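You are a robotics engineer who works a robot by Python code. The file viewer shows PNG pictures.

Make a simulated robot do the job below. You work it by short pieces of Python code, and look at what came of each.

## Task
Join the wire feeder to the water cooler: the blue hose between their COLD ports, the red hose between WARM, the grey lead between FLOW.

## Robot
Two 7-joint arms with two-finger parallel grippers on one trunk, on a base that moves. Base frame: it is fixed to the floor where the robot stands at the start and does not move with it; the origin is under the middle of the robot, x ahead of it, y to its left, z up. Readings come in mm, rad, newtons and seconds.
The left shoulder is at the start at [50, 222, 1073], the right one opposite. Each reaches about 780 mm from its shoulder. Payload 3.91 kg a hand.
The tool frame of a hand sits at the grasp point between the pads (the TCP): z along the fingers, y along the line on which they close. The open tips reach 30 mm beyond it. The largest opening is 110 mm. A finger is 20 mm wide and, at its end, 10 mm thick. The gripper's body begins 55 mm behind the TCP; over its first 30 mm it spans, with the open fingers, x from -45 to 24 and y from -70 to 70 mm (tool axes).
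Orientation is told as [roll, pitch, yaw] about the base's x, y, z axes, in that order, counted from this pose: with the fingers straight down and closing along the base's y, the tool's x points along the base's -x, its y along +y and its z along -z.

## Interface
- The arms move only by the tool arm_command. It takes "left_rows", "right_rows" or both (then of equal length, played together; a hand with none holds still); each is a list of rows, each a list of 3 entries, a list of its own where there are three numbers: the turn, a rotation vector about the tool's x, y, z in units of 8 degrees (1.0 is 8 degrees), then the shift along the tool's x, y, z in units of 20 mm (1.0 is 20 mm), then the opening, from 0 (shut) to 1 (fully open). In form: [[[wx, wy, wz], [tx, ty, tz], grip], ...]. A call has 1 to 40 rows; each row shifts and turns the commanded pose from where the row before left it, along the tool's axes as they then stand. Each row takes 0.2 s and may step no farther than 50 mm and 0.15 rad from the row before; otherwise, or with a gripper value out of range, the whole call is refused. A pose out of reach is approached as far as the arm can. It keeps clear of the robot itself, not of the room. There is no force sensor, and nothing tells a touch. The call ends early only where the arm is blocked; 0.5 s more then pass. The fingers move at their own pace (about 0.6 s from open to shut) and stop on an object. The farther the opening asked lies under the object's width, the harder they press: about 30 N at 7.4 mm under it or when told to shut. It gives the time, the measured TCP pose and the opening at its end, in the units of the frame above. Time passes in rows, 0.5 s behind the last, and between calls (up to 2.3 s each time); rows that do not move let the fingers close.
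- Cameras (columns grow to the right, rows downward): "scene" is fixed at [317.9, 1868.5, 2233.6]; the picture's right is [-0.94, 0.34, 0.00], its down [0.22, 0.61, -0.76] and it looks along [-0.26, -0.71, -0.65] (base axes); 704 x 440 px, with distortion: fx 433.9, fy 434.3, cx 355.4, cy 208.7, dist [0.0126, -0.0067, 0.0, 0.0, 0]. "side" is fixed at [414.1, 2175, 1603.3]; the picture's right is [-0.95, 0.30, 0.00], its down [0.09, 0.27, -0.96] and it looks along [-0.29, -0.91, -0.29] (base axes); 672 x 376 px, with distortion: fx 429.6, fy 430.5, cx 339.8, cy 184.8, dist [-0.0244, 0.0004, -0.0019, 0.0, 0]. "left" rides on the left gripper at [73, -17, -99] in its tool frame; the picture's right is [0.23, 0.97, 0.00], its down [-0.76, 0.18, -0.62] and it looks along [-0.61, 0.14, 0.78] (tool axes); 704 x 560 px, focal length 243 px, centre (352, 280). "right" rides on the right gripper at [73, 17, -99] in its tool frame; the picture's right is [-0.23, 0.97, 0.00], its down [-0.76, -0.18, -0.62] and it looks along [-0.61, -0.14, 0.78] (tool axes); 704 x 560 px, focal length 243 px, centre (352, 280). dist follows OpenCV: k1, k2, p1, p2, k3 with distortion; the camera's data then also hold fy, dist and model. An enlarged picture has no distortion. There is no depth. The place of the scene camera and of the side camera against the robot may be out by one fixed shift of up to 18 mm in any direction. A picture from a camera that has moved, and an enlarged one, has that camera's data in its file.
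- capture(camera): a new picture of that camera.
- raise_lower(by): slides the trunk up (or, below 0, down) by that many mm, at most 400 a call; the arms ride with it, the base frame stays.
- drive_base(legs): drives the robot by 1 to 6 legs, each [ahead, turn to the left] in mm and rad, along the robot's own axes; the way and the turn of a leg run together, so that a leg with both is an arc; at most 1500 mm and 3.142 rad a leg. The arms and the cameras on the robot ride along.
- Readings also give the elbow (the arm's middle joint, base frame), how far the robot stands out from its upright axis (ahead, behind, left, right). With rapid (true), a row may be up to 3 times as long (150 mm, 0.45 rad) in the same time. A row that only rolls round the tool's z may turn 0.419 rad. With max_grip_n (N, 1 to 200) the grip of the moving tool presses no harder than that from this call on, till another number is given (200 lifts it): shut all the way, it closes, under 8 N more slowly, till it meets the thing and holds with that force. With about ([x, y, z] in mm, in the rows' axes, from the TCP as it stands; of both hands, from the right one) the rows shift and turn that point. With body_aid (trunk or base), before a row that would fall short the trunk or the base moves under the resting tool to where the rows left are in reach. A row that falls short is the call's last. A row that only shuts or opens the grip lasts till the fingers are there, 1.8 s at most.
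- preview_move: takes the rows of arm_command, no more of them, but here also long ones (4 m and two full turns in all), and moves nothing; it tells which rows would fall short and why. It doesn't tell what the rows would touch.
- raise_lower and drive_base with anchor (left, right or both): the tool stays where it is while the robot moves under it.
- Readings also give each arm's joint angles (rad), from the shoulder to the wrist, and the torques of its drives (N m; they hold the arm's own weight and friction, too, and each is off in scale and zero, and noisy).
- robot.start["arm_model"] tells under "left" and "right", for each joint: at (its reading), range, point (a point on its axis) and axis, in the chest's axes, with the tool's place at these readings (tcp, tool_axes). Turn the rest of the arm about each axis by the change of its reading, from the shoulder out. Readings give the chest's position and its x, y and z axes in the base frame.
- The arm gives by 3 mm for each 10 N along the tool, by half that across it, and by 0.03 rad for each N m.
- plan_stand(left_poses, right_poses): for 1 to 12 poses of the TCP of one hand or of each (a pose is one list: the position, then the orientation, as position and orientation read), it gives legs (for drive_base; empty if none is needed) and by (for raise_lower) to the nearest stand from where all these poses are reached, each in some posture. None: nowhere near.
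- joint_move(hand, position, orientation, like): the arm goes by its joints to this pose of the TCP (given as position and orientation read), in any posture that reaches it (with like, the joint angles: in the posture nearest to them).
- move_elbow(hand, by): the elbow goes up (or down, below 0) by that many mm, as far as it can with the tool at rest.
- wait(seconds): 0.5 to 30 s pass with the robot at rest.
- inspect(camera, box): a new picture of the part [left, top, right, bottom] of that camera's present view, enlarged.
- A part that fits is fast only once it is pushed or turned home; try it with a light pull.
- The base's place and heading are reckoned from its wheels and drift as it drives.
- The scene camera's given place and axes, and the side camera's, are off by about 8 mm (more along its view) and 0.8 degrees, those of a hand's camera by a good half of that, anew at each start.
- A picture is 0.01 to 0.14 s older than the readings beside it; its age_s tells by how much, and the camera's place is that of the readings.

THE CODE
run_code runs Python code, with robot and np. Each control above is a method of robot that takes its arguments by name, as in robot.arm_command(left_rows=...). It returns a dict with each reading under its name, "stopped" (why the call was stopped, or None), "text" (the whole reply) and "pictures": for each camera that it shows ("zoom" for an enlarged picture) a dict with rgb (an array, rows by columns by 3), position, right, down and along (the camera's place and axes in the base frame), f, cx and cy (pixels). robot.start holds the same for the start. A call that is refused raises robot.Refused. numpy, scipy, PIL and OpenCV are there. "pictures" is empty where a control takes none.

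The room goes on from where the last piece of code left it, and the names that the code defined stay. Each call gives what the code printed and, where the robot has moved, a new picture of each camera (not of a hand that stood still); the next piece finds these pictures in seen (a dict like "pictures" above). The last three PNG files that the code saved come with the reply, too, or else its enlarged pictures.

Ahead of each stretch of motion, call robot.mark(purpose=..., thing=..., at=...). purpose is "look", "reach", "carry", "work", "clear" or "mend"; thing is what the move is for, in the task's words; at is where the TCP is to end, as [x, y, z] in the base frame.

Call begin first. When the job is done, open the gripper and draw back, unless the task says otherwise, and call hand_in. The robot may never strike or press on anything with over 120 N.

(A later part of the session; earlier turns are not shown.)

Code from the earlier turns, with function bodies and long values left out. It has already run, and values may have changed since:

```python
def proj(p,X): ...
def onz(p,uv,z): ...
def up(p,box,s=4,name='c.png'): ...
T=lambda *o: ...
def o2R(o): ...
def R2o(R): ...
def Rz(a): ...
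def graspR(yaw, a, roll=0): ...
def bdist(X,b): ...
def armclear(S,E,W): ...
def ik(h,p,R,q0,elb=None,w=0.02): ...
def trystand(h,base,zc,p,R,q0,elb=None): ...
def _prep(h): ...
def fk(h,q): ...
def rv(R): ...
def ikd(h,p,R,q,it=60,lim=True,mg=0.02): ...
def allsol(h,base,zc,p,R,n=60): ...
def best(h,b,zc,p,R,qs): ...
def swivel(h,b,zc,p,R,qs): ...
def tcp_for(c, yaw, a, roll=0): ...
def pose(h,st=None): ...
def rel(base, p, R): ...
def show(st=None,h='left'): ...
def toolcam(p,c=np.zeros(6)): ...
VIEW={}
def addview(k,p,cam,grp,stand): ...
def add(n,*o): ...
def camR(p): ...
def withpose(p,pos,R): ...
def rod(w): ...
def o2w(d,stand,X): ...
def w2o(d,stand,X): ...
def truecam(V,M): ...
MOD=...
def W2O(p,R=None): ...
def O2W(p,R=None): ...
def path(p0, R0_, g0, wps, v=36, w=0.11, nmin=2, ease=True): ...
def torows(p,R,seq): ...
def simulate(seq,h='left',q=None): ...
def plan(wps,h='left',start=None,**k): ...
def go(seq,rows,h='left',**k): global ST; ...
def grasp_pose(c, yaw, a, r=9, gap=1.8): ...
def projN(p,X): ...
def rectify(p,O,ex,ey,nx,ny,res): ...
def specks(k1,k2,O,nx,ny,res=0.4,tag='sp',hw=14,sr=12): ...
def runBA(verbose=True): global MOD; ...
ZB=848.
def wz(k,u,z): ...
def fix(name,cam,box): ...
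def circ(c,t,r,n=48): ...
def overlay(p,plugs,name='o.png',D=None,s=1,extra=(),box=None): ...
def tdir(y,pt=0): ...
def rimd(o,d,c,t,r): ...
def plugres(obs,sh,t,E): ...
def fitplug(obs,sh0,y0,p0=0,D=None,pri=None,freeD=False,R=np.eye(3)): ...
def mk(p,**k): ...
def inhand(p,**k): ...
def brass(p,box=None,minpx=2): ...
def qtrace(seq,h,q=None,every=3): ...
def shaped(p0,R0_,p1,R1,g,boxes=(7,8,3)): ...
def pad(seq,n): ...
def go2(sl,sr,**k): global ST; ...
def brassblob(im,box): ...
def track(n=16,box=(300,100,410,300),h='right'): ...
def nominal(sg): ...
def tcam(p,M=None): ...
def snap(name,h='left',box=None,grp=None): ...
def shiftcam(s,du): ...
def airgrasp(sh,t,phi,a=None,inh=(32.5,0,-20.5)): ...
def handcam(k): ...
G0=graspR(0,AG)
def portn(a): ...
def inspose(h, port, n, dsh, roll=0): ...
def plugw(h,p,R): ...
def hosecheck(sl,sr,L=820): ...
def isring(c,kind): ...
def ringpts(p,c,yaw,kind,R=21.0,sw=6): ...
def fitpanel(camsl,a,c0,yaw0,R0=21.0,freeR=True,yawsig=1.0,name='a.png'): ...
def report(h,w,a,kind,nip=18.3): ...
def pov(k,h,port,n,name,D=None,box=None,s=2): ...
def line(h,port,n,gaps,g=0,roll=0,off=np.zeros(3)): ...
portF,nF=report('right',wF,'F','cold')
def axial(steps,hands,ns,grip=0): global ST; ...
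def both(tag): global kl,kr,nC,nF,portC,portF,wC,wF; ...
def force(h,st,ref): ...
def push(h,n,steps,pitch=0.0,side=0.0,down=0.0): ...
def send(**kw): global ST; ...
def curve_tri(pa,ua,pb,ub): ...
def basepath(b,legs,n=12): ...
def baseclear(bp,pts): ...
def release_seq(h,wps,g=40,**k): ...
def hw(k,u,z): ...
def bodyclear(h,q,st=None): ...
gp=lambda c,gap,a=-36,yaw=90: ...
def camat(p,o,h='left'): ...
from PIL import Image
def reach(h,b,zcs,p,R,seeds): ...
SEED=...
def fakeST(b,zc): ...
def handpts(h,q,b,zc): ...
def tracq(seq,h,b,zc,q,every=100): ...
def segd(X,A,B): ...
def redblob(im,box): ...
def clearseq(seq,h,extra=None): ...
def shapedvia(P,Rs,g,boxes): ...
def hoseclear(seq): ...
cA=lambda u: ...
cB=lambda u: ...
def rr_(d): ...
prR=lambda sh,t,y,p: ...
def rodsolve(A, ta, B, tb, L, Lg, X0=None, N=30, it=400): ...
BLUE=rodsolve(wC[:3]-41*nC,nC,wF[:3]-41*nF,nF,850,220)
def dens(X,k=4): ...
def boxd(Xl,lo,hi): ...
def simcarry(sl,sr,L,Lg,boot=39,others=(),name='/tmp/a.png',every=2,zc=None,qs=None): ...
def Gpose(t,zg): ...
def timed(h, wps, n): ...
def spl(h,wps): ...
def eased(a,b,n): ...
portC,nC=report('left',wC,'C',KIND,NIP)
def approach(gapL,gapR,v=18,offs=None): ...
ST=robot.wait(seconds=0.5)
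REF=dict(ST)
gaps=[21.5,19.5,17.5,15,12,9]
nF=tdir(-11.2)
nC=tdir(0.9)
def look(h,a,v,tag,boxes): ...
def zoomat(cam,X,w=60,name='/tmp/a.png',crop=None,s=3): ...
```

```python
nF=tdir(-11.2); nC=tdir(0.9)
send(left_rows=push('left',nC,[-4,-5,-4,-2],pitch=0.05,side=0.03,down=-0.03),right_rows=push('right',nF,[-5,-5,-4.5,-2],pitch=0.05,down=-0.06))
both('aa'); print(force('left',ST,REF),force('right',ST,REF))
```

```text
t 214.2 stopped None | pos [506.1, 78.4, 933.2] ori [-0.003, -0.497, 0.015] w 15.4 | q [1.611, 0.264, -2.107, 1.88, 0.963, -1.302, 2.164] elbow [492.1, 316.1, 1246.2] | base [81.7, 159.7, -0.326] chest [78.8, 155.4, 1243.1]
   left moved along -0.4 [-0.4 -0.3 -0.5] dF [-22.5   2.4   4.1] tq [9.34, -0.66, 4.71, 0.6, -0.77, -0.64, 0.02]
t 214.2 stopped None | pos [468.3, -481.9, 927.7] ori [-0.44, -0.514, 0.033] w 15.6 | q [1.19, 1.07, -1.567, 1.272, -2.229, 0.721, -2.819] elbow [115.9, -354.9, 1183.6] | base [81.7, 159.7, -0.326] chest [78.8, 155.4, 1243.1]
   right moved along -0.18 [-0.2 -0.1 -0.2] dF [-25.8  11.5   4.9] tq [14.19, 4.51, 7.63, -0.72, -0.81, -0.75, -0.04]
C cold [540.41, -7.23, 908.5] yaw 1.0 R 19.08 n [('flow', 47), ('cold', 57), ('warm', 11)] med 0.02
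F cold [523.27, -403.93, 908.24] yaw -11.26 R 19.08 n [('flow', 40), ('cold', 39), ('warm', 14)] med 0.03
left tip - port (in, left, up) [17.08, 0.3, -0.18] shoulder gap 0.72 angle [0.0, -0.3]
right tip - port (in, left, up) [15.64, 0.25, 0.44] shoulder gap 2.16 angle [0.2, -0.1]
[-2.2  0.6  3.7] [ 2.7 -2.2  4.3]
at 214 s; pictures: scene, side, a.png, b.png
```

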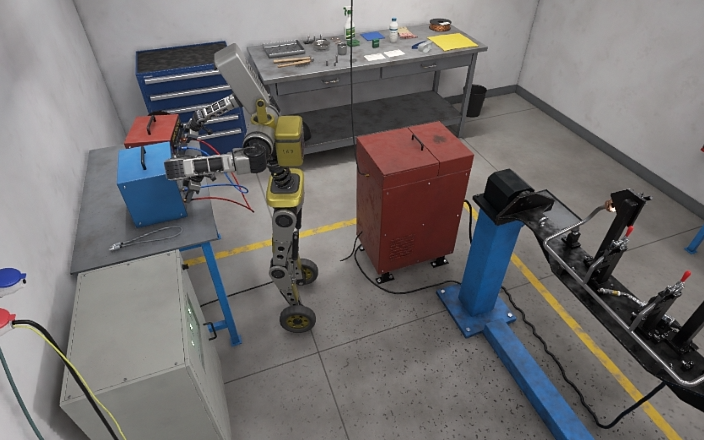

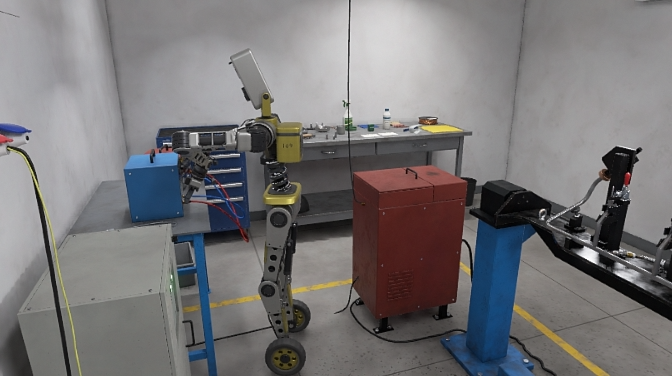

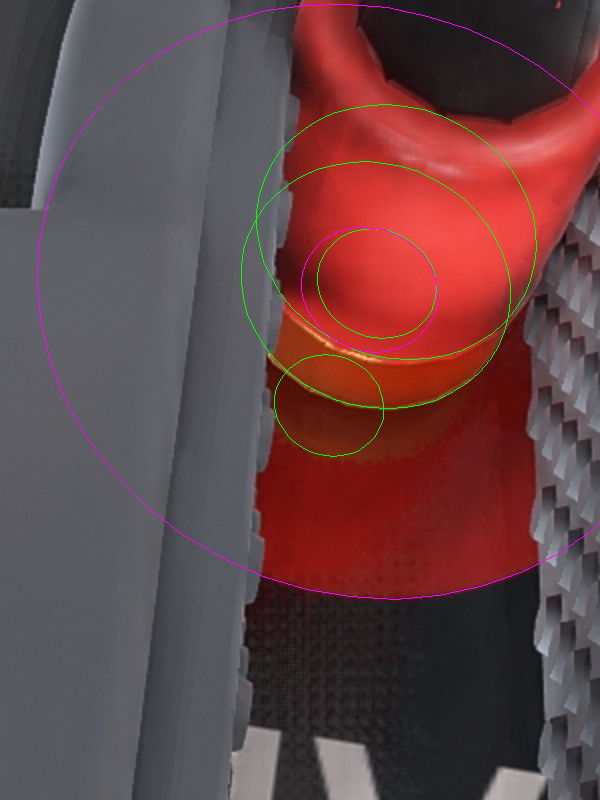

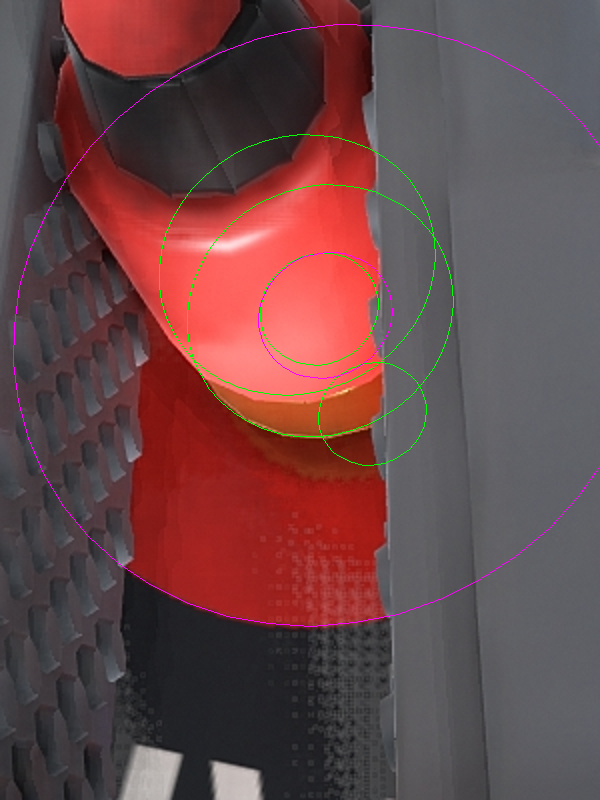

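```python
nF=tdir(-11.2); nC=tdir(0.9)
send(left_rows=push('left',nC,[-2.2,0,0,2,1.2]),right_rows=push('right',nF,[-3.5,0,0,2.5,1.5]))
both('ab'); print(force('left',ST,REF),force('right',ST,REF))
```

```text
t 215.4 stopped None | pos [506.0, 77.6, 933.1] ori [0.0, -0.5, 0.017] w 15.4 | q [1.607, 0.26, -2.107, 1.878, 0.96, -1.307, 2.168] elbow [494.2, 315.5, 1246.7] | base [81.4, 159.8, -0.326] chest [78.5, 155.7, 1243.2]
   left moved along -0.11 [-0.1 -0.8 -0.1] dF [0.7 0.5 0.5] tq [9.32, -0.38, 5.03, 0.7, -0.69, -0.24, -0.14]
t 215.4 stopped None | pos [468.2, -481.8, 927.6] ori [-0.443, -0.519, 0.035] w 15.6 | q [1.189, 1.068, -1.566, 1.271, -2.234, 0.717, -2.813] elbow [115.9, -354.9, 1183.6] | base [81.4, 159.8, -0.326] chest [78.5, 155.7, 1243.2]
   right moved along -0.12 [-0.1  0.1 -0.1] dF [-2.8  2.1  0.9] tq [13.62, 4.77, 7.08, -0.32, -0.69, -0.37, -0.06]
C cold [540.72, -7.87, 908.43] yaw 1.01 R 19.08 n [('flow', 46), ('cold', 59), ('warm', 14)] med 0.02
F cold [523.31, -403.85, 908.23] yaw -11.08 R 19.08 n [('flow', 40), ('cold', 38), ('warm', 13)] med 0.03
left tip - port (in, left, up) [16.76, 0.37, -0.08] shoulder gap 1.04 angle [0.2, -0.1]
right tip - port (in, left, up) [15.33, 0.19, 0.64] shoulder gap 2.47 angle [0.1, 0.2]
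[-1.5  1.   4.1] [-0.  -0.1  5.2]
at 215 s; pictures: scene, side, a.png, b.png
```

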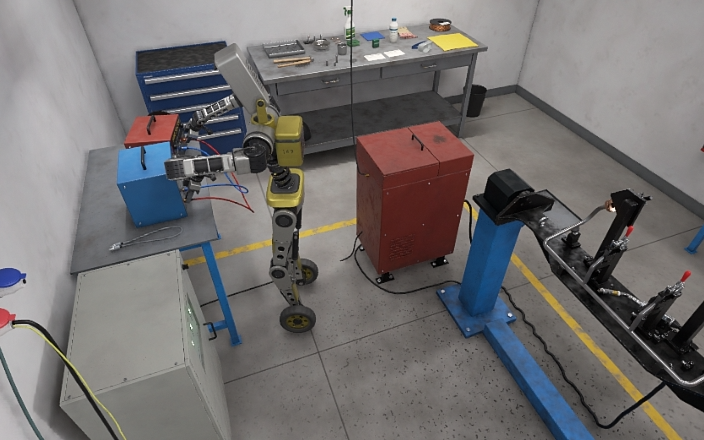

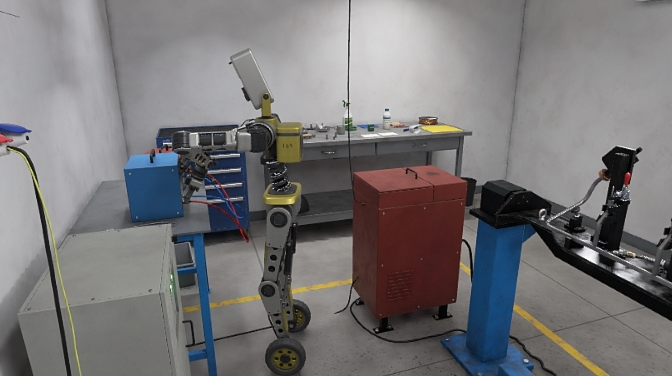

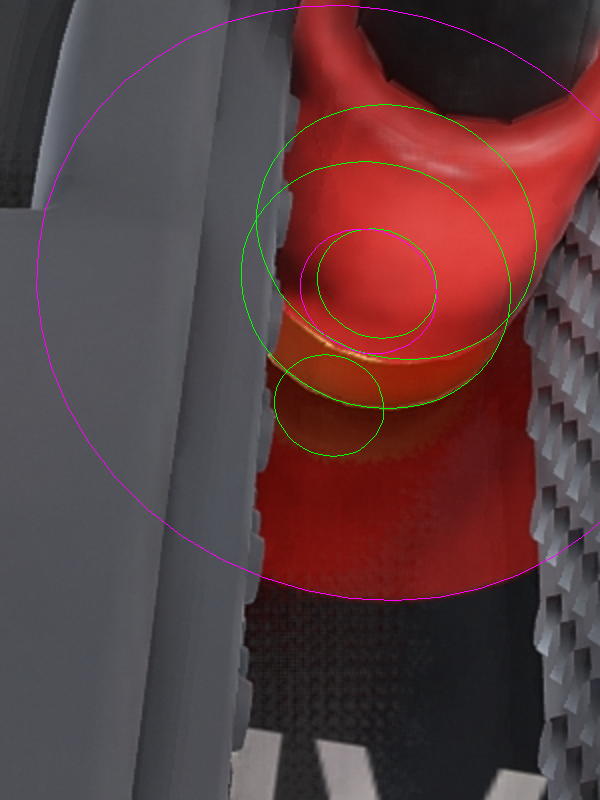

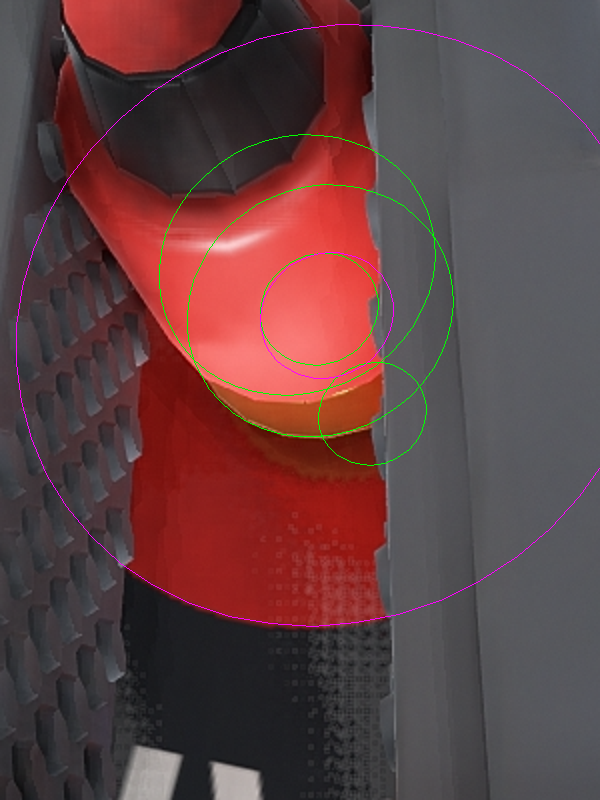

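```python
def rel_seq(h,wps,g=40,**k):
    p,R=pose(h); G=R@G0.T
    return [(p,R,g)]+path(p,R,g,[(p-G[:,0]*18+G[:,2]*34,R,g)]+[W2O(np.array(a,float),b)+(c,) for a,b,c in wps],**k)
sl=rel_seq('left',[((455,160,1040),graspR(0,31),36),((520,265,1075),graspR(1,32),28),((750,255,1055),graspR(2,32),18)],v=38)
sr=rel_seq('right',[((400,-400,1060),graspR(-18,24,-12),50),((335,-240,1210),graspR(-45,5),70)],v=30)
n=max(len(sl),len(sr)); print(len(sl),len(sr))
r=robot.preview_move(left_rows=torows(*pose('left'),pad(sl,n)),right_rows=torows(*pose('right'),pad(sr,n))); print(r['text'])
qtrace(sl,'left',every=3); qtrace(sr,'right',every=4); clearseq(sl,'left',dens(BLUE)); clearseq(sr,'right',dens(BLUE))
print(reach('left',(84.5,163,-0.323),(1240,1190,1140),*grasp_pose((836,254),4,32,8),SEED['left']))
```

```text
17 17
every row is in reach
0 0.0 [1.61, 0.26, -2.11, 1.88, 0.96, -1.31, 2.17] elbow [ 496.2  318.1 1243.3] wrist [ 418.6   80.  1099.8] 64
3 0.0 [1.74, 0.31, -2.03, 2.09, 1.07, -1.43, 2.22] elbow [ 494.8  331.4 1282.5] wrist [ 384.3   93.8 1161.5] 115
6 0.0 [1.93, 0.64, -2.04, 2.46, 1.09, -1.49, 2.2] elbow [ 476.9  431.7 1321.6] wrist [ 362.5  189.2 1214.7] 177
7 3.8 [2.03, 0.82, -2.13, 2.49, 1.09, -1.43, 2.05] elbow [ 453.2  484.9 1330.3] wrist [ 383.3  224.6 1226.9] 180
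9 0.0 [2.11, 1.03, -2.19, 2.42, 1.07, -1.36, 1.79] elbow [ 420.4  539.6 1318.9] wrist [ 427.   263.2 1236.1] 179
12 0.0 [2.05, 0.96, -2.19, 2.07, 1.12, -1.2, 1.56] elbow [ 433.4  523.4 1318.1] wrist [ 519.4  261.1 1233.4] 148
15 0.0 [1.91, 0.78, -2.16, 1.56, 1.27, -1.0, 1.27] elbow [ 466.2  471.4 1307.8] wrist [ 633.1  253.2 1219.2] 130
16 0.0 [1.88, 0.74, -2.15, 1.47, 1.3, -0.98, 1.23] elbow [ 471.4  461.2 1303.9] wrist [ 649.4  251.5 1216.1] 127
0 0.0 [1.19, 1.07, -1.57, 1.28, -2.24, 0.72, -2.81] elbow [ 120.8 -353.4 1182.9] wrist [ 385.3 -399.6 1076.6] 107
4 0.0 [1.3, 1.25, -1.52, 1.62, -2.17, 0.99, -2.74] elbow [  75.  -364.3 1214. ] wrist [ 357.6 -368.8 1154.9] 169
8 0.0 [1.47, 1.35, -1.41, 1.87, -1.93, 1.4, -2.59] elbow [  49.  -366.  1237.4] wrist [ 334.9 -329.1 1254.2] 256
12 0.0 [1.63, 1.29, -1.29, 1.99, -1.64, 1.79, -2.2] elbow [  66.3 -365.9 1254.6] wrist [ 326.5 -275.6 1341.2] 309
16 0.0 [1.75, 1.16, -1.22, 2.02, -1.36, 1.98, -1.78] elbow [ 100.  -361.7 1274. ] wrist [ 323.3 -228.2 1399.3] 340
left clear (boxes, hose) [(12, 73), (18, 85), (29, 108), (45, 141), (61, 177), (73, 210), (78, 238), (73, 266), (84, 292), (82, 297), (80, 296), (75, 298), (73, 297), (70, 296), (67, 299), (63, 304), (61, 308)]
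right clear (boxes, hose) [(29, 38), (33, 46), (43, 64), (55, 92), (71, 121), (93, 150), (115, 179), (133, 207), (151, 235), (170, 261), (189, 287), (208, 310), (214, 332), (218, 354), (224, 376), (229, 392), (231, 400)]
[76, 76, 76]
at 215 s; pictures: scene, side
```

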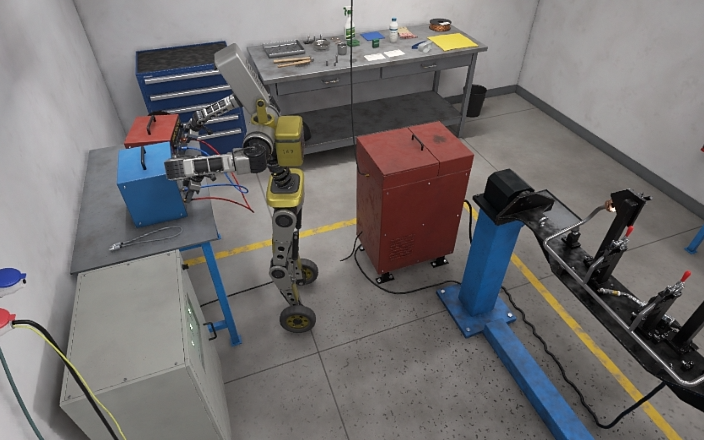

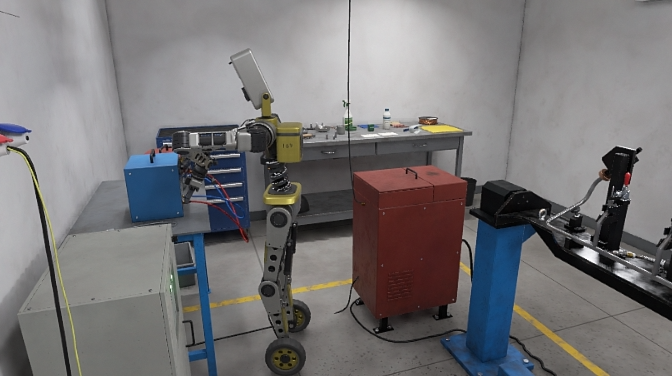

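```python
sl=rel_seq('left',[((452,165,995),graspR(0,31),36),((520,262,1000),graspR(1,32),28),((745,255,950),graspR(2,32),18)],v=36)
sr=rel_seq('right',[((400,-400,1040),graspR(-18,24,-12),50),((335,-240,1130),graspR(-45,5),70)],v=28)
n=max(len(sl),len(sr)); print(len(sl),len(sr))
gp_=W2O(*grasp_pose((838,254),4,32,8))
ext=path(sl[-1][0],sl[-1][1],18,[gp_+(18,)])
r=robot.preview_move(left_rows=torows(*pose('left'),sl+ext)); print(r['text'])
qtrace(sl+ext,'left',every=3); qtrace(sr,'right',every=4); clearseq(sl+ext,'left',dens(BLUE))
```

```text
17 16
every row is in reach
0 0.0 [1.61, 0.26, -2.11, 1.88, 0.96, -1.31, 2.17] elbow [ 496.2  318.1 1243.3] wrist [ 418.6   80.  1099.8] 64
3 0.0 [1.71, 0.3, -2.05, 2.09, 1.02, -1.42, 2.24] elbow [ 495.8  330.  1273.7] wrist [ 383.    96.6 1146.9] 108
6 0.0 [1.82, 0.63, -2.21, 2.45, 0.86, -1.44, 2.28] elbow [ 484.1  429.6 1292.7] wrist [ 364.   203.2 1159.8] 157
9 0.0 [1.94, 0.93, -2.34, 2.34, 0.81, -1.23, 1.95] elbow [ 445.6  513.3 1298.8] wrist [ 435.6  260.1 1160.6] 136
12 0.0 [1.89, 0.86, -2.33, 1.99, 0.91, -1.02, 1.75] elbow [ 457.3  495.1 1295.3] wrist [ 525.7  258.4 1145.1] 98
15 0.0 [1.75, 0.68, -2.3, 1.48, 1.11, -0.8, 1.48] elbow [ 482.4  444.8 1272.8] wrist [ 629.7  252.7 1115.7] 84
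18 0.0 [1.62, 0.57, -2.27, 1.18, 1.24, -0.7, 1.32] elbow [ 492.5  412.1 1243.6] wrist [ 672.7  249.7 1087.2] 80
21 0.1 [1.35, 0.35, -2.13, 0.55, 1.55, -0.64, 0.86] elbow [ 489.5  346.8 1171.5] wrist [ 726.8  246.3 1041.5] 76
0 0.0 [1.19, 1.07, -1.57, 1.28, -2.24, 0.72, -2.81] elbow [ 120.8 -353.4 1182.9] wrist [ 385.3 -399.6 1076.6] 107
4 0.0 [1.29, 1.24, -1.52, 1.61, -2.17, 0.98, -2.73] elbow [  76.4 -364.1 1212.4] wrist [ 358.1 -369.3 1149.3] 166
8 0.0 [1.42, 1.35, -1.44, 1.88, -1.95, 1.36, -2.54] elbow [  48.5 -365.9 1233.3] wrist [ 334.4 -325.4 1232.8] 242
12 0.0 [1.54, 1.31, -1.34, 2.06, -1.68, 1.69, -2.09] elbow [  60.4 -366.2 1244.3] wrist [ 325.9 -264.9 1295.8] 275
15 0.0 [1.58, 1.24, -1.3, 2.13, -1.5, 1.79, -1.79] elbow [  78.9 -365.5 1249.8] wrist [ 323.3 -228.2 1319.3] 281
left clear (boxes, hose) [(12, 73), (17, 85), (28, 107), (46, 129), (65, 158), (73, 184), (74, 208), (76, 233), (78, 249), (73, 249), (72, 248), (71, 249), (70, 247), (68, 246), (65, 250), (62, 256), (61, 261), (60, 262), (59, 266), (57, 274), (56, 284), (55, 289)]
at 215 s; pictures: scene, side
```

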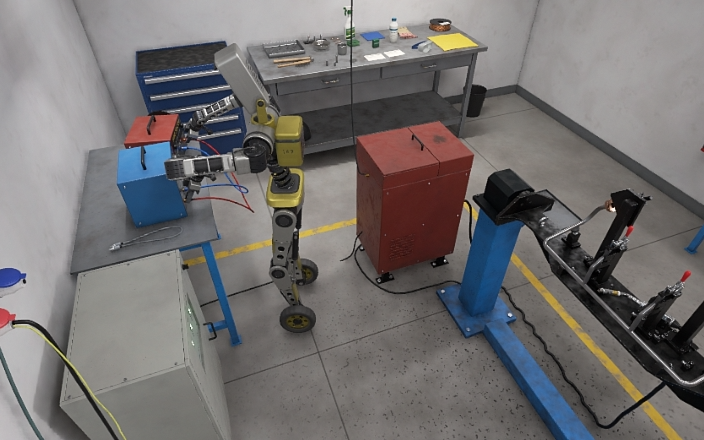

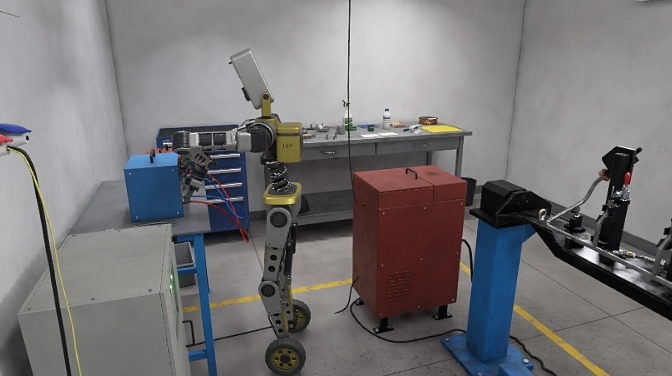

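```python
sl=rel_seq('left',[((462,130,990),graspR(0,31),36)],v=30)
sr=rel_seq('right',[((425,-440,1005),graspR(-15,27,-17),45)],v=30)
robot.mark(purpose='clear',thing='red hose',at=[462,130,990])
go2(sl,sr)
sl,_=plan([((465,215,1000),graspR(0,31),32),((540,262,998),graspR(1,32),26),((745,255,950),graspR(2,32),18)],'left',v=38)
sr,_=plan([((335,-240,1130),graspR(-45,5),70)],'right',v=28)
clearseq(sl,'left',dens(BLUE))
n=max(len(sl),len(sr)); r=robot.preview_move(left_rows=torows(*pose('left'),pad(sl,n)),right_rows=torows(*pose('right'),pad(sr,n))); print(r['text'])
if 'every row is in reach' in r['text']:
    robot.mark(purpose='reach',thing='plug of the grey lead',at=[745,255,950])
    go2(sl,sr)
```

```text
t 218.5 stopped None | pos [458.8, 127.5, 988.6] ori [-0.005, -0.543, -0.005] w 36.6 | q [1.747, 0.372, -2.098, 2.239, 0.962, -1.45, 2.313] elbow [491.2, 348.2, 1282.1] | base [81.5, 159.7, -0.326] chest [77.8, 156.2, 1242.9]
   err [ 0.4  1.5 -1.4] [-0.004, -0.002, -0.005] world [462.4 131.5 988.6]
t 218.5 stopped None | pos [417.4, -444.1, 1003.9] ori [-0.338, -0.452, -0.116] w 44.8 | q [1.309, 1.272, -1.497, 1.641, -2.129, 1.056, -2.735] elbow [61.9, -368.4, 1215.7] | base [81.5, 159.7, -0.326] chest [77.8, 156.2, 1242.9]
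   err [-2.4 -0.2 -1.1] [-0.007, -0.002, -0.003] world [ 422.6 -440.2 1003.9]
left clear (boxes, hose) [(63, 165), (63, 186), (74, 211), (81, 229), (74, 243), (73, 248), (72, 248), (71, 251), (70, 248), (68, 248), (65, 252), (62, 257), (61, 261)]
every row is in reach
t 221.7 stopped None | pos [742.0, 250.0, 950.0] ori [0.0, -0.559, 0.03] w 18.2 | q [1.625, 0.703, -2.119, 1.393, 1.084, -0.855, 1.367] elbow [482.9, 442.7, 1246.0] | base [81.5, 159.8, -0.326] chest [77.7, 156.4, 1242.9]
   err [ 0.2 -0.2  0. ] [0.0, -0.0, -0.002] world [745.2 254.8 950. ]
t 221.7 stopped None | pos [330.2, -244.6, 1130.3] ori [0.003, -0.088, -0.785] w 69.5 | q [1.545, 1.246, -1.257, 2.128, -1.511, 1.796, -1.803] elbow [76.2, -368.4, 1244.5] | base [81.5, 159.8, -0.326] chest [77.7, 156.4, 1242.9]
   err [-0.2 -0.9  0.3] [0.002, -0.003, 0.003] world [ 334.8 -240.9 1130.3]
at 222 s; pictures: scene, right, left, side
```

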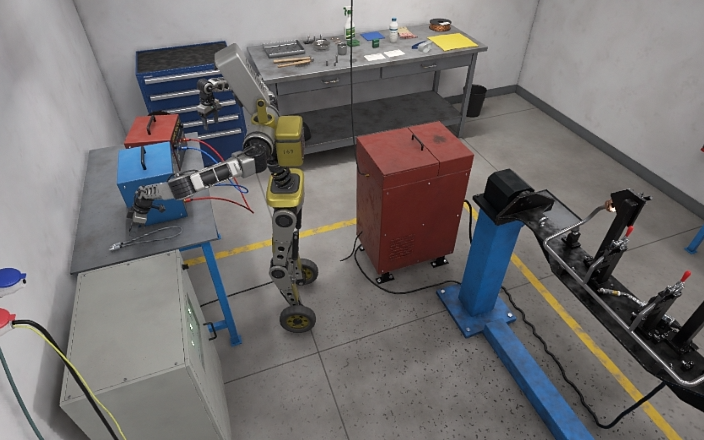

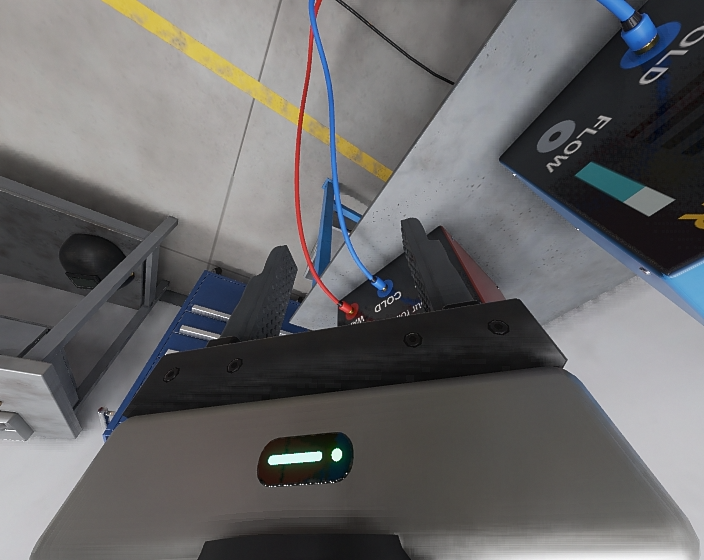

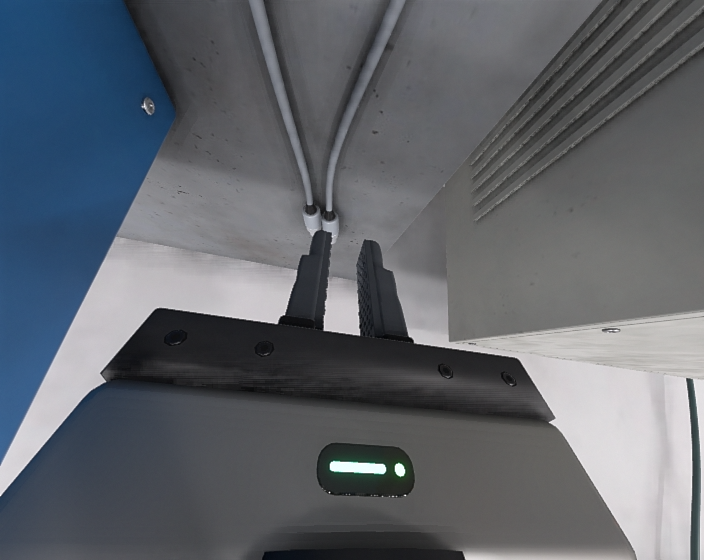

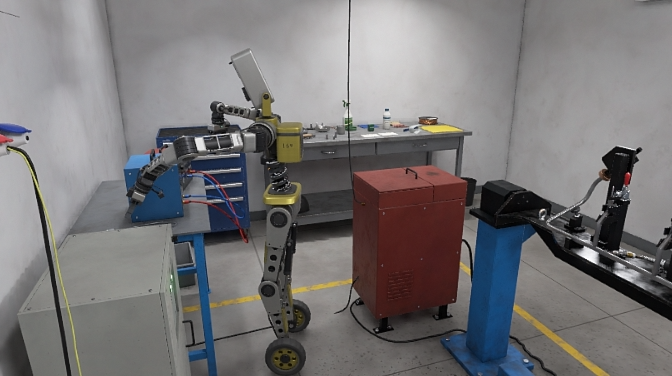

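```python
p5=snap('l_g1','left',box=[265,155,385,251]); Image.fromarray(p5['rgb']).resize((1408,1120),Image.BICUBIC).save('/tmp/a.png')
snap('l_g1f','left')
pg3=fix('sc_g3','scene',[85,220,155,264]); Image.fromarray(pg3['rgb']).crop((200,140,520,340)).resize((1280,800),Image.BICUBIC).save('/tmp/b.png')
```

```text
at 222 s; pictures: a.png, b.png
```

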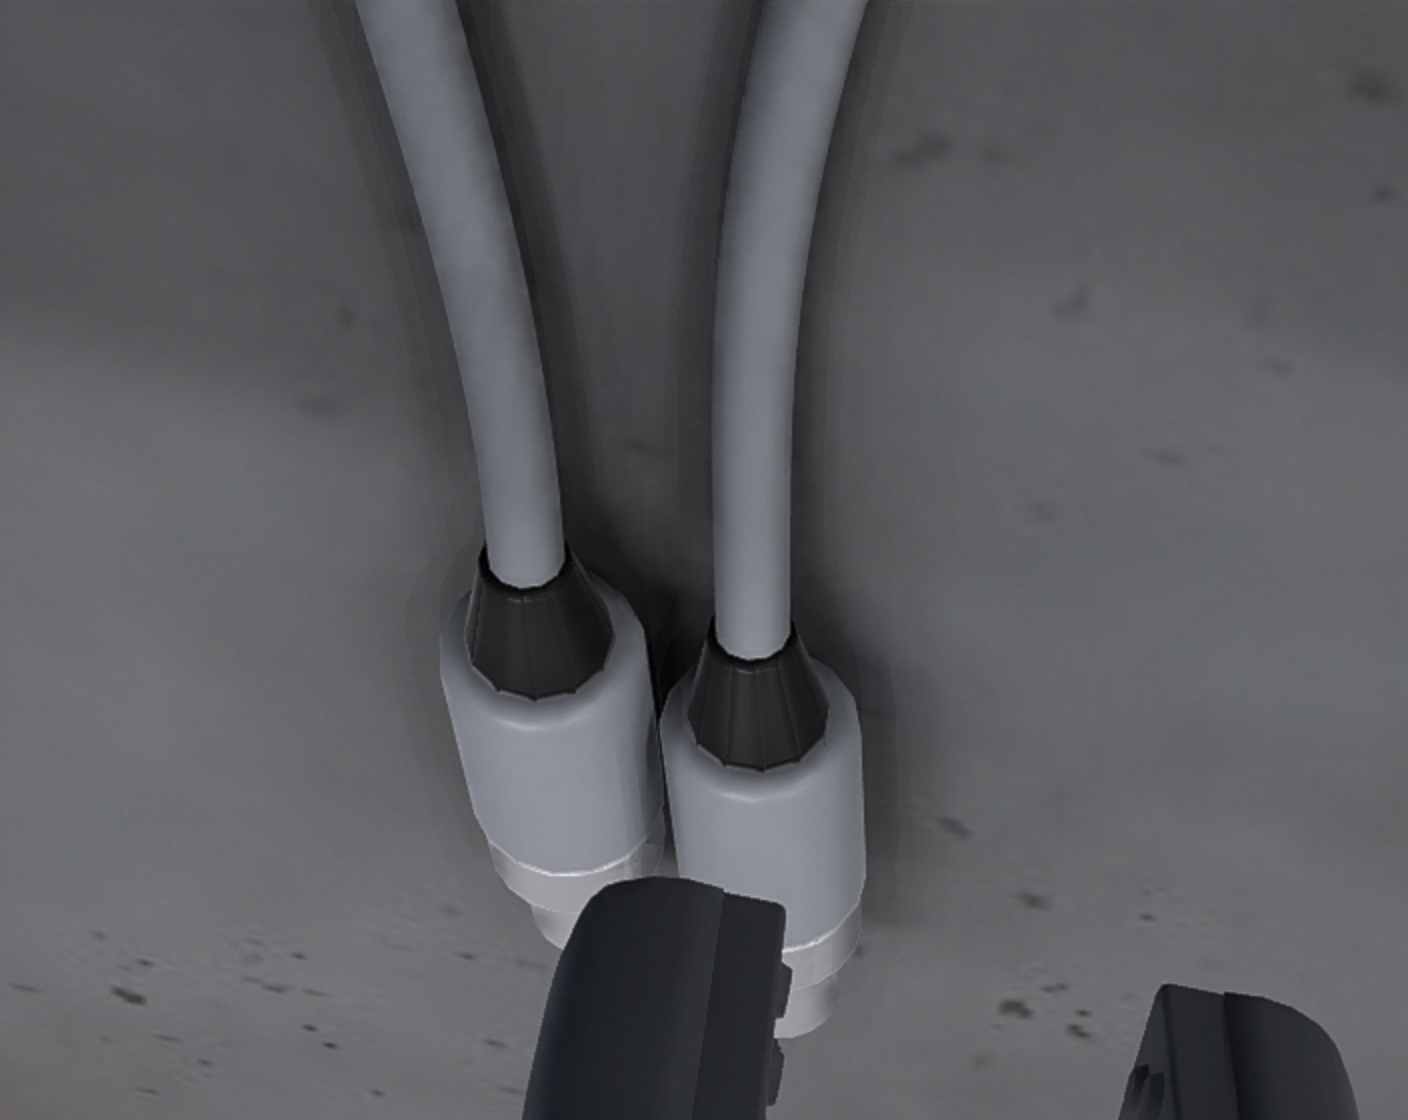

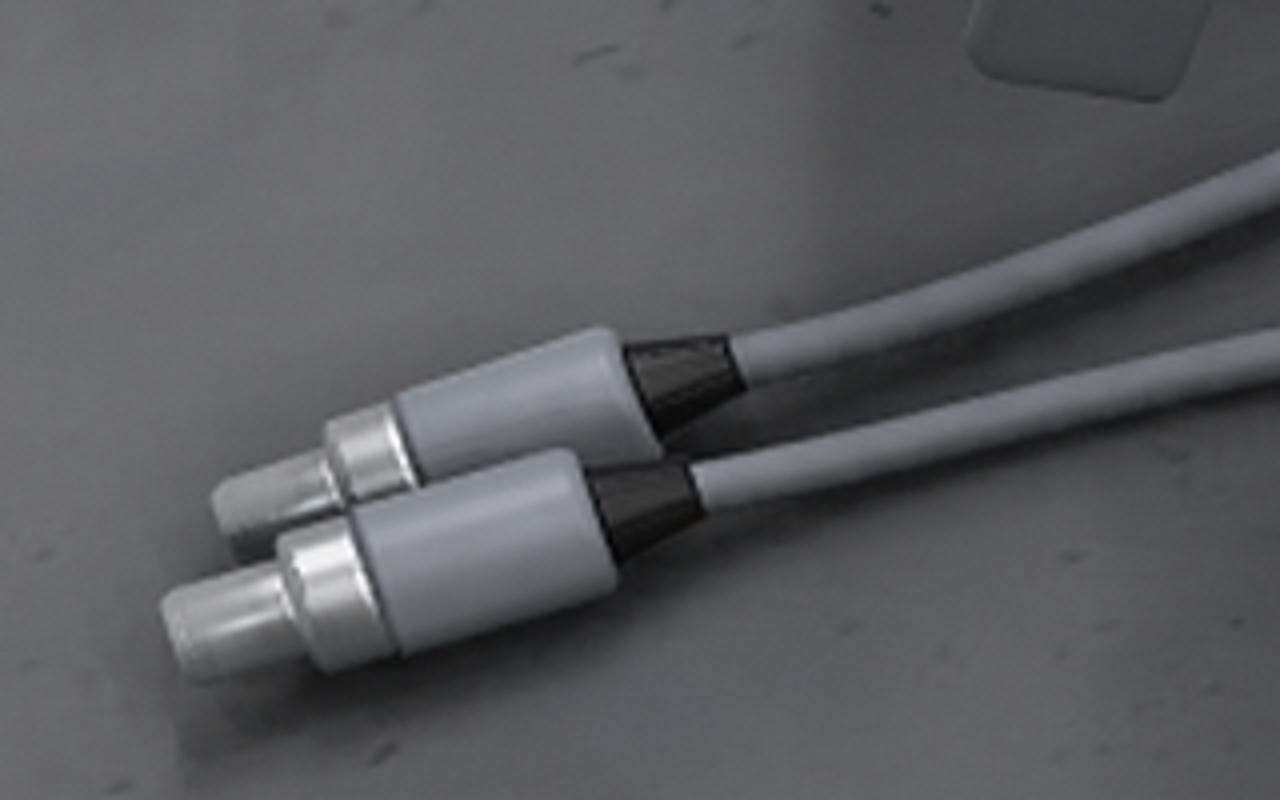

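```python
hcg=handcam('l_g1'); H=lambda L:[((u[0]+.5)/2-.5,(u[1]+.5)/2-.5) for u in L]; S4=lambda L:[(200+(u[0]+.5)/4-.5,140+(u[1]+.5)/4-.5) for u in L]
GREY=dict(nip=(-13,0,5.5),ring=(0,8,7.8),col=(8,32,8.2),boot=(32,42,6,3.4))
oO=mk(hcg,s_col=H([(861,730),(865,860),(664,760),(675,860)]),f_ring=H([(815,983),(845,962)]),f_col=H([(810,944),(845,925)]),f_nip=H([(800,1035),(822,1025)]),s_nip=H([(838,985)]),r_boot=H([(752,673),(720,657),(790,654)]),f_boot=H([(762,771),(725,766),(800,762)]))
oI=mk(hcg,s_col=H([(443,690),(470,790),(650,660),(660,760)]),f_ring=H([(545,908)]),f_col=H([(570,875),(520,866)]),s_nip=H([(534,915)]),r_boot=H([(525,600),(490,585),(562,583)]),f_boot=H([(535,700),(497,690),(577,692)]))
sO=mk(pg3,s_nip=S4([(230,573),(255,670)]),s_ring=S4([(315,524),(360,660)]),s_col=S4([(450,478),(510,625)]),f_nip=S4([(178,642)]),f_ring=S4([(302,605)]),f_col=S4([(374,590)]),f_boot=S4([(603,520)]),r_boot=S4([(702,490)]))
# size from the scene camera alone, lying on the bench
def pri0(sh,t,y,p): return [(sh[2]-ZB-8.2)/0.1,p/0.1]
shS,tS,ES=fitplug(sO,np.array([854,256,856.]),4,0,D=GREY,pri=pri0,freeD=True)
shO,tO,_=fitplug(oO,np.array([854,256,856.]),4,0,D=ES,pri=lambda sh,t,y,p:[p/0.3])
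shO,tO,EO=fitplug(oO+sO,np.array([854,256,856.]),4,0,D=ES,pri=lambda sh,t,y,p:[p/0.3],freeD=True)
shO,tO,_=fitplug(oO,np.array([854,256,856.]),4,0,D=ES,pri=pri0)
shI,tI,_=fitplug(oI,np.array([850,238,856.]),8,0,D=ES,pri=pri0)
overlay(hcg,[(shO,tO),(shI,tI)],'/tmp/a.png',D=ES,s=2); overlay(pg3,[(shS,tS)],'/tmp/b.png',D=ES,s=4,box=(200,140,520,340))
```

```text
shoulder [854.5 254.7 856.2] tip [867.1 256.2 856.2] yaw,pitch [ 6.8 -0. ] res [-0.1  0.1  0.1 -0.1 -0.   0.  -0.  -0.   0.   0.   0. ] {'nip': [-12.7, 0.0, 5.4], 'ring': [0.0, 7.2, 7.8], 'col': [7.2, 29.9, 8.6], 'boot': [29.9, 39.6, 6.3, 3.7]}
shoulder [851.3 252.3 863.3] tip [863.7 255.  863.7] yaw,pitch [12.1  1.8] res [-0.5 -0.5 -0.5 -0.2  0.3  0.2 -0.1  0.   0.1  0.1 -0.2  0.2 -0.2 -0.1 -0.2 -0.1 -0.1] 
shoulder [855.6 253.5 857.6] tip [868.9 256.7 857.8] yaw,pitch [13.4  0.5] res [-1.7 -2.2  0.   0.7  0.8 -0.   0.6  0.2  1.2  0.5 -3.4  0.4 -0.1 -0.3  0.   0.2 -0.2 -3.   0.2 -4.   0.1 -3.8  2.5  0.6 -0.2  0.3  0.   0.1] {'nip': [-13.7, 0.0, 6.8], 'ring': [0.0, 5.7, 9.7], 'col': [5.7, 29.8, 9.3], 'boot': [29.8, 39.4, 7.8, 4.9]}
shoulder [862.7 253.6 856.3] tip [875.  256.5 856.6] yaw,pitch [13.2  1.5] res [-0.  -0.4 -0.1  0.5  0.8  0.6  0.3  0.3  0.9  0.6 -0.7 -0.7 -0.9 -0.3 -0.6 -0.5 -0.4] 
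shoulder [857.8 233.7 856.2] tip [870.3 236.1 856.2] yaw,pitch [11.2  0. ] res [ 0.1 -0.1  0.1 -0.2  0.3  0.   0.1 -0.1 -0.  -0.1 -0.1 -0.1 -0.1  0. ]
at 222 s; pictures: a.png, b.png
```

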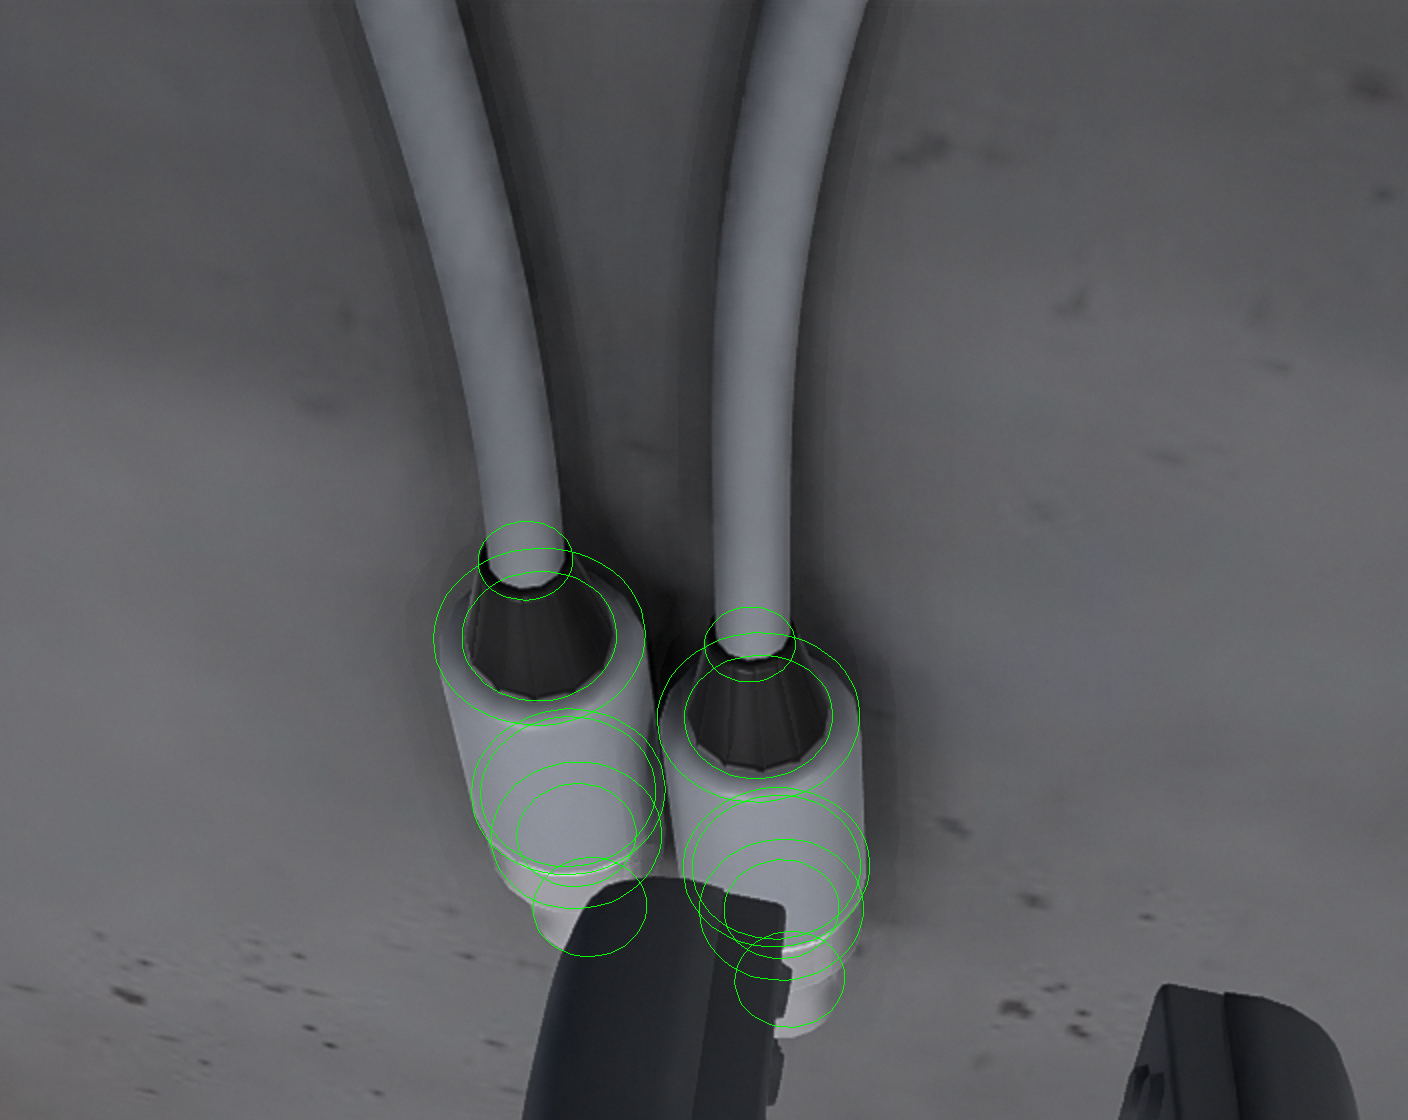

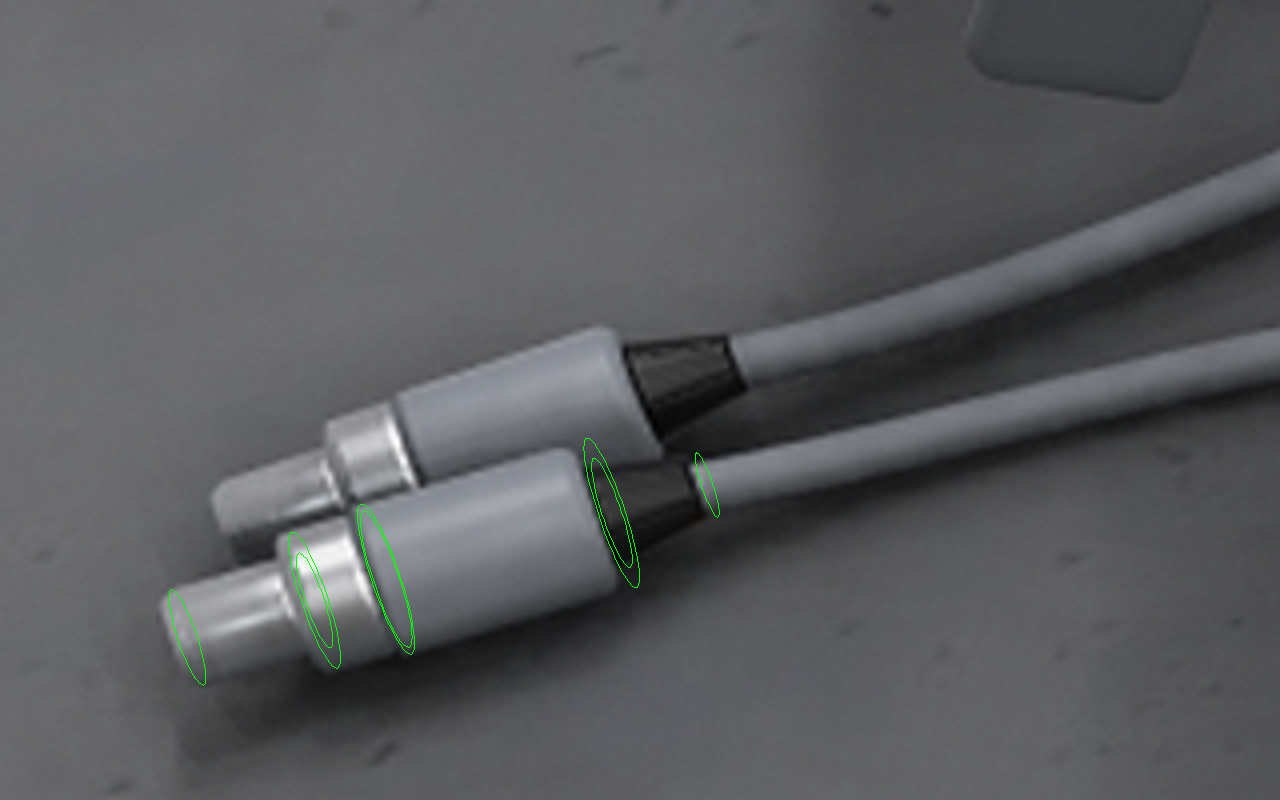

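```python
P_,R_=O2W(*pose('left')); w_=ST['left_width']
def fingeroutl(h,w=None):
    P_,R_=O2W(*pose(h)); w=ST[h+'_width'] if w is None else w; out=[]
    for s in (1,-1):
        for y in (w/2,w/2+9):
            out.append(np.array([P_+R_@[x,s*y,z] for x,z in ((-10,0),(-10,30),(10,30),(10,0))]))
    return out
za=fix('tmpa','scene',[95,200,165,244]); zb=fix('tmpb','side',[100,195,170,234])
for z,nm in ((za,'a'),(zb,'b')):
    c=proj(z,P_+R_@[0,0,20]); overlay(z,[],'/tmp/%s.png'%nm,s=5,box=(int(c[0]-90),int(c[1]-70),int(c[0]+90),int(c[1]+70)),extra=fingeroutl('left'))
shO,tO,_=fitplug(oO,np.array([854,256,856.]),10,0,D=ES)
shI,tI,_=fitplug(oI,np.array([854,236,856.]),10,0,D=ES)
```

```text
shoulder [860.8 253.2 858.4] tip [873.2 255.9 859.3] yaw,pitch [12.5  4.1] res [-0.1 -0.1 -0.1  0.1  0.3  0.3 -0.   0.2 -0.3 -0.1  0.   0.2 -0.2 -0.1 -0.1  0.  -0. ] 
shoulder [859.3 233.8 855.7] tip [871.7 236.3 855.9] yaw,pitch [11.5  0.9] res [ 0.1 -0.1  0.1 -0.1  0.1 -0.1 -0.  -0.   0.1 -0.1 -0.1 -0.  -0.   0. ]
at 222 s; pictures: a.png, b.png
```

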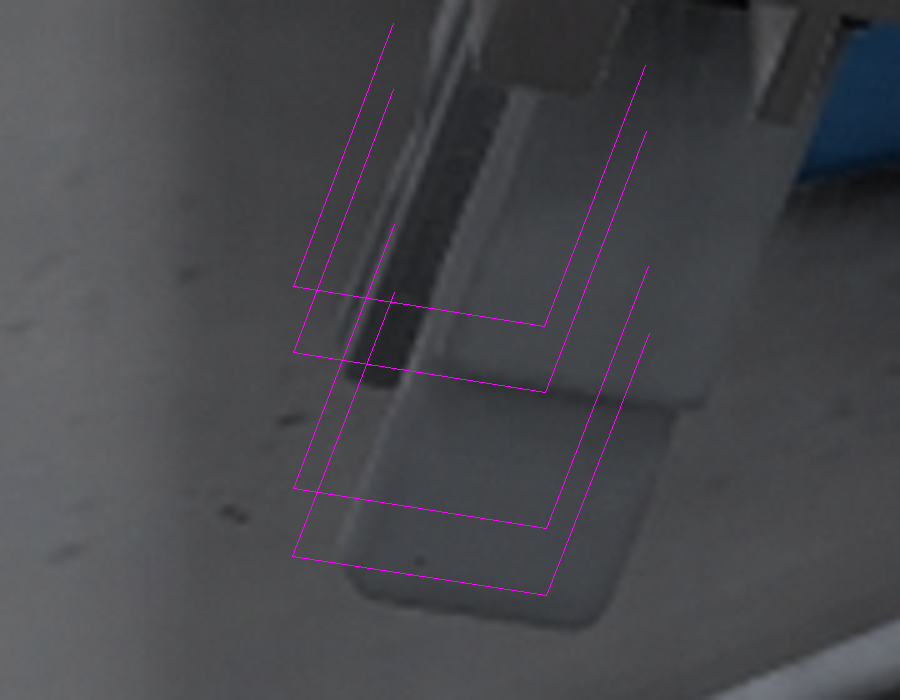

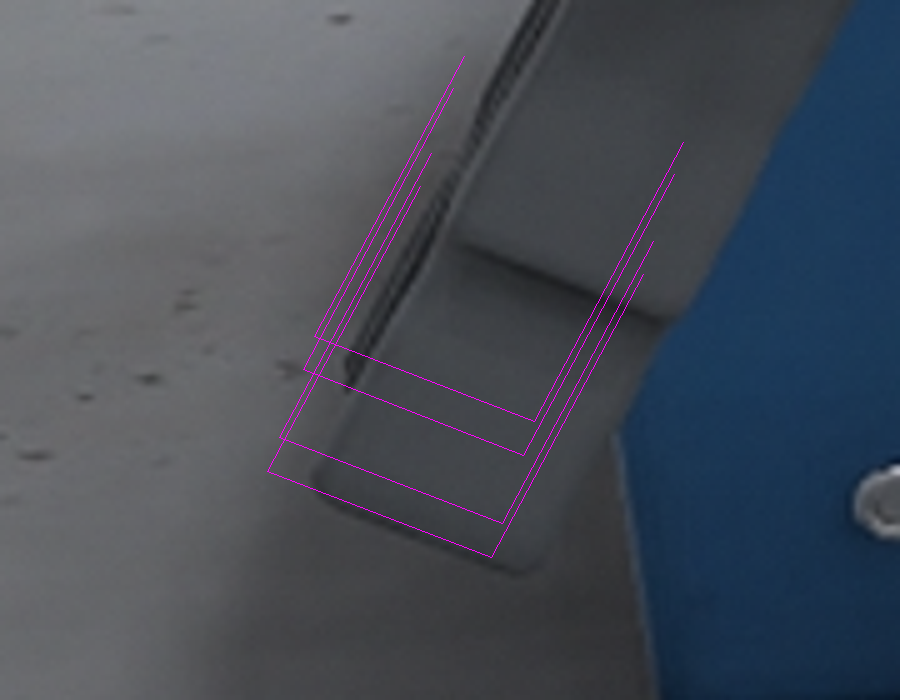

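```python
GREY=dict(nip=(-12.7,0,5.3),ring=(0,7.2,7.7),col=(7.2,29.9,8.35),boot=(29.9,39.6,6.15,3.6))
ZN=849.6
shI,tI,_=fitplug(oI,np.array([854,236,856.]),10,0,D=GREY); shO,tO,_=fitplug(oO,np.array([854,256,856.]),10,0,D=GREY)
yw=np.degrees(np.arctan2(tO[1],tO[0])); Y=Rz(np.radians(yw))
for nm,L in (('outer',[(752,620),(755,400),(772,200),(812,0)]),('inner',[(525,550),(508,400),(470,200),(408,0)])):
    print(nm,[((onz(hcg,u,z)-shO)@Y).round(1).tolist() for u,z in zip(H(L),(857.3,856,854.5,853))])
def gpose(s,lat=0,gap=1.6):
    R=graspR(yw,32); low=30*np.cos(np.radians(32))+9.6*np.sin(np.radians(32))
    p=shO+Y@[s-32,lat,0]; p[2]=ZN+gap+low; return p,R
seq,rows=plan([gpose(-45)+(14,),gpose(0)+(28,)],'left')
qtrace(seq,'left',every=3); clearseq(seq,'left'); print(robot.preview_move(left_rows=rows)['text'])
```

```text
shoulder [853.3 233.7 859.1] tip [865.8 236.2 859. ] yaw,pitch [11.1 -0.3] res [ 0.1 -0.1  0.1 -0.1  0.1 -0.1  0.  -0.   0.1 -0.  -0.  -0.1 -0.1 -0. ] 
shoulder [855.4 252.7 861.4] tip [867.8 255.4 862.1] yaw,pitch [12.3  3.1] res [-0.1 -0.1 -0.1  0.1  0.2  0.2 -0.   0.2 -0.2 -0.   0.   0.2 -0.1 -0.  -0.1 -0.  -0.1] 
outer [[-38.4, -0.5, -4.1], [-62.4, 1.1, -5.4], [-80.1, 3.1, -6.9], [-95.1, 6.2, -8.4]]
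inner [[-44.1, -17.8, -4.1], [-59.6, -17.2, -5.4], [-77.2, -17.4, -6.9], [-91.8, -19.3, -8.4]]
0 0.0 [1.59, 0.67, -2.12, 1.34, 1.07, -0.85, 1.4] elbow [ 485.2  438.5 1236.9] wrist [ 646.3  244.2 1096.8] 75
3 0.0 [1.4, 0.42, -2.07, 0.86, 1.2, -0.79, 1.35] elbow [ 491.5  368.  1185.1] wrist [ 691.3  215.8 1042.9] 46
5 0.1 [1.31, 0.3, -1.99, 0.49, 1.37, -0.75, 1.03] elbow [ 485.1  331.7 1161. ] wrist [ 725.7  224.5 1042.8] 54
left clear (boxes, hose) [(54, 255), (43, 241), (33, 238), (30, 249), (32, 268), (34, 280)]
every row is in reach
at 222 s; pictures: scene, side
```

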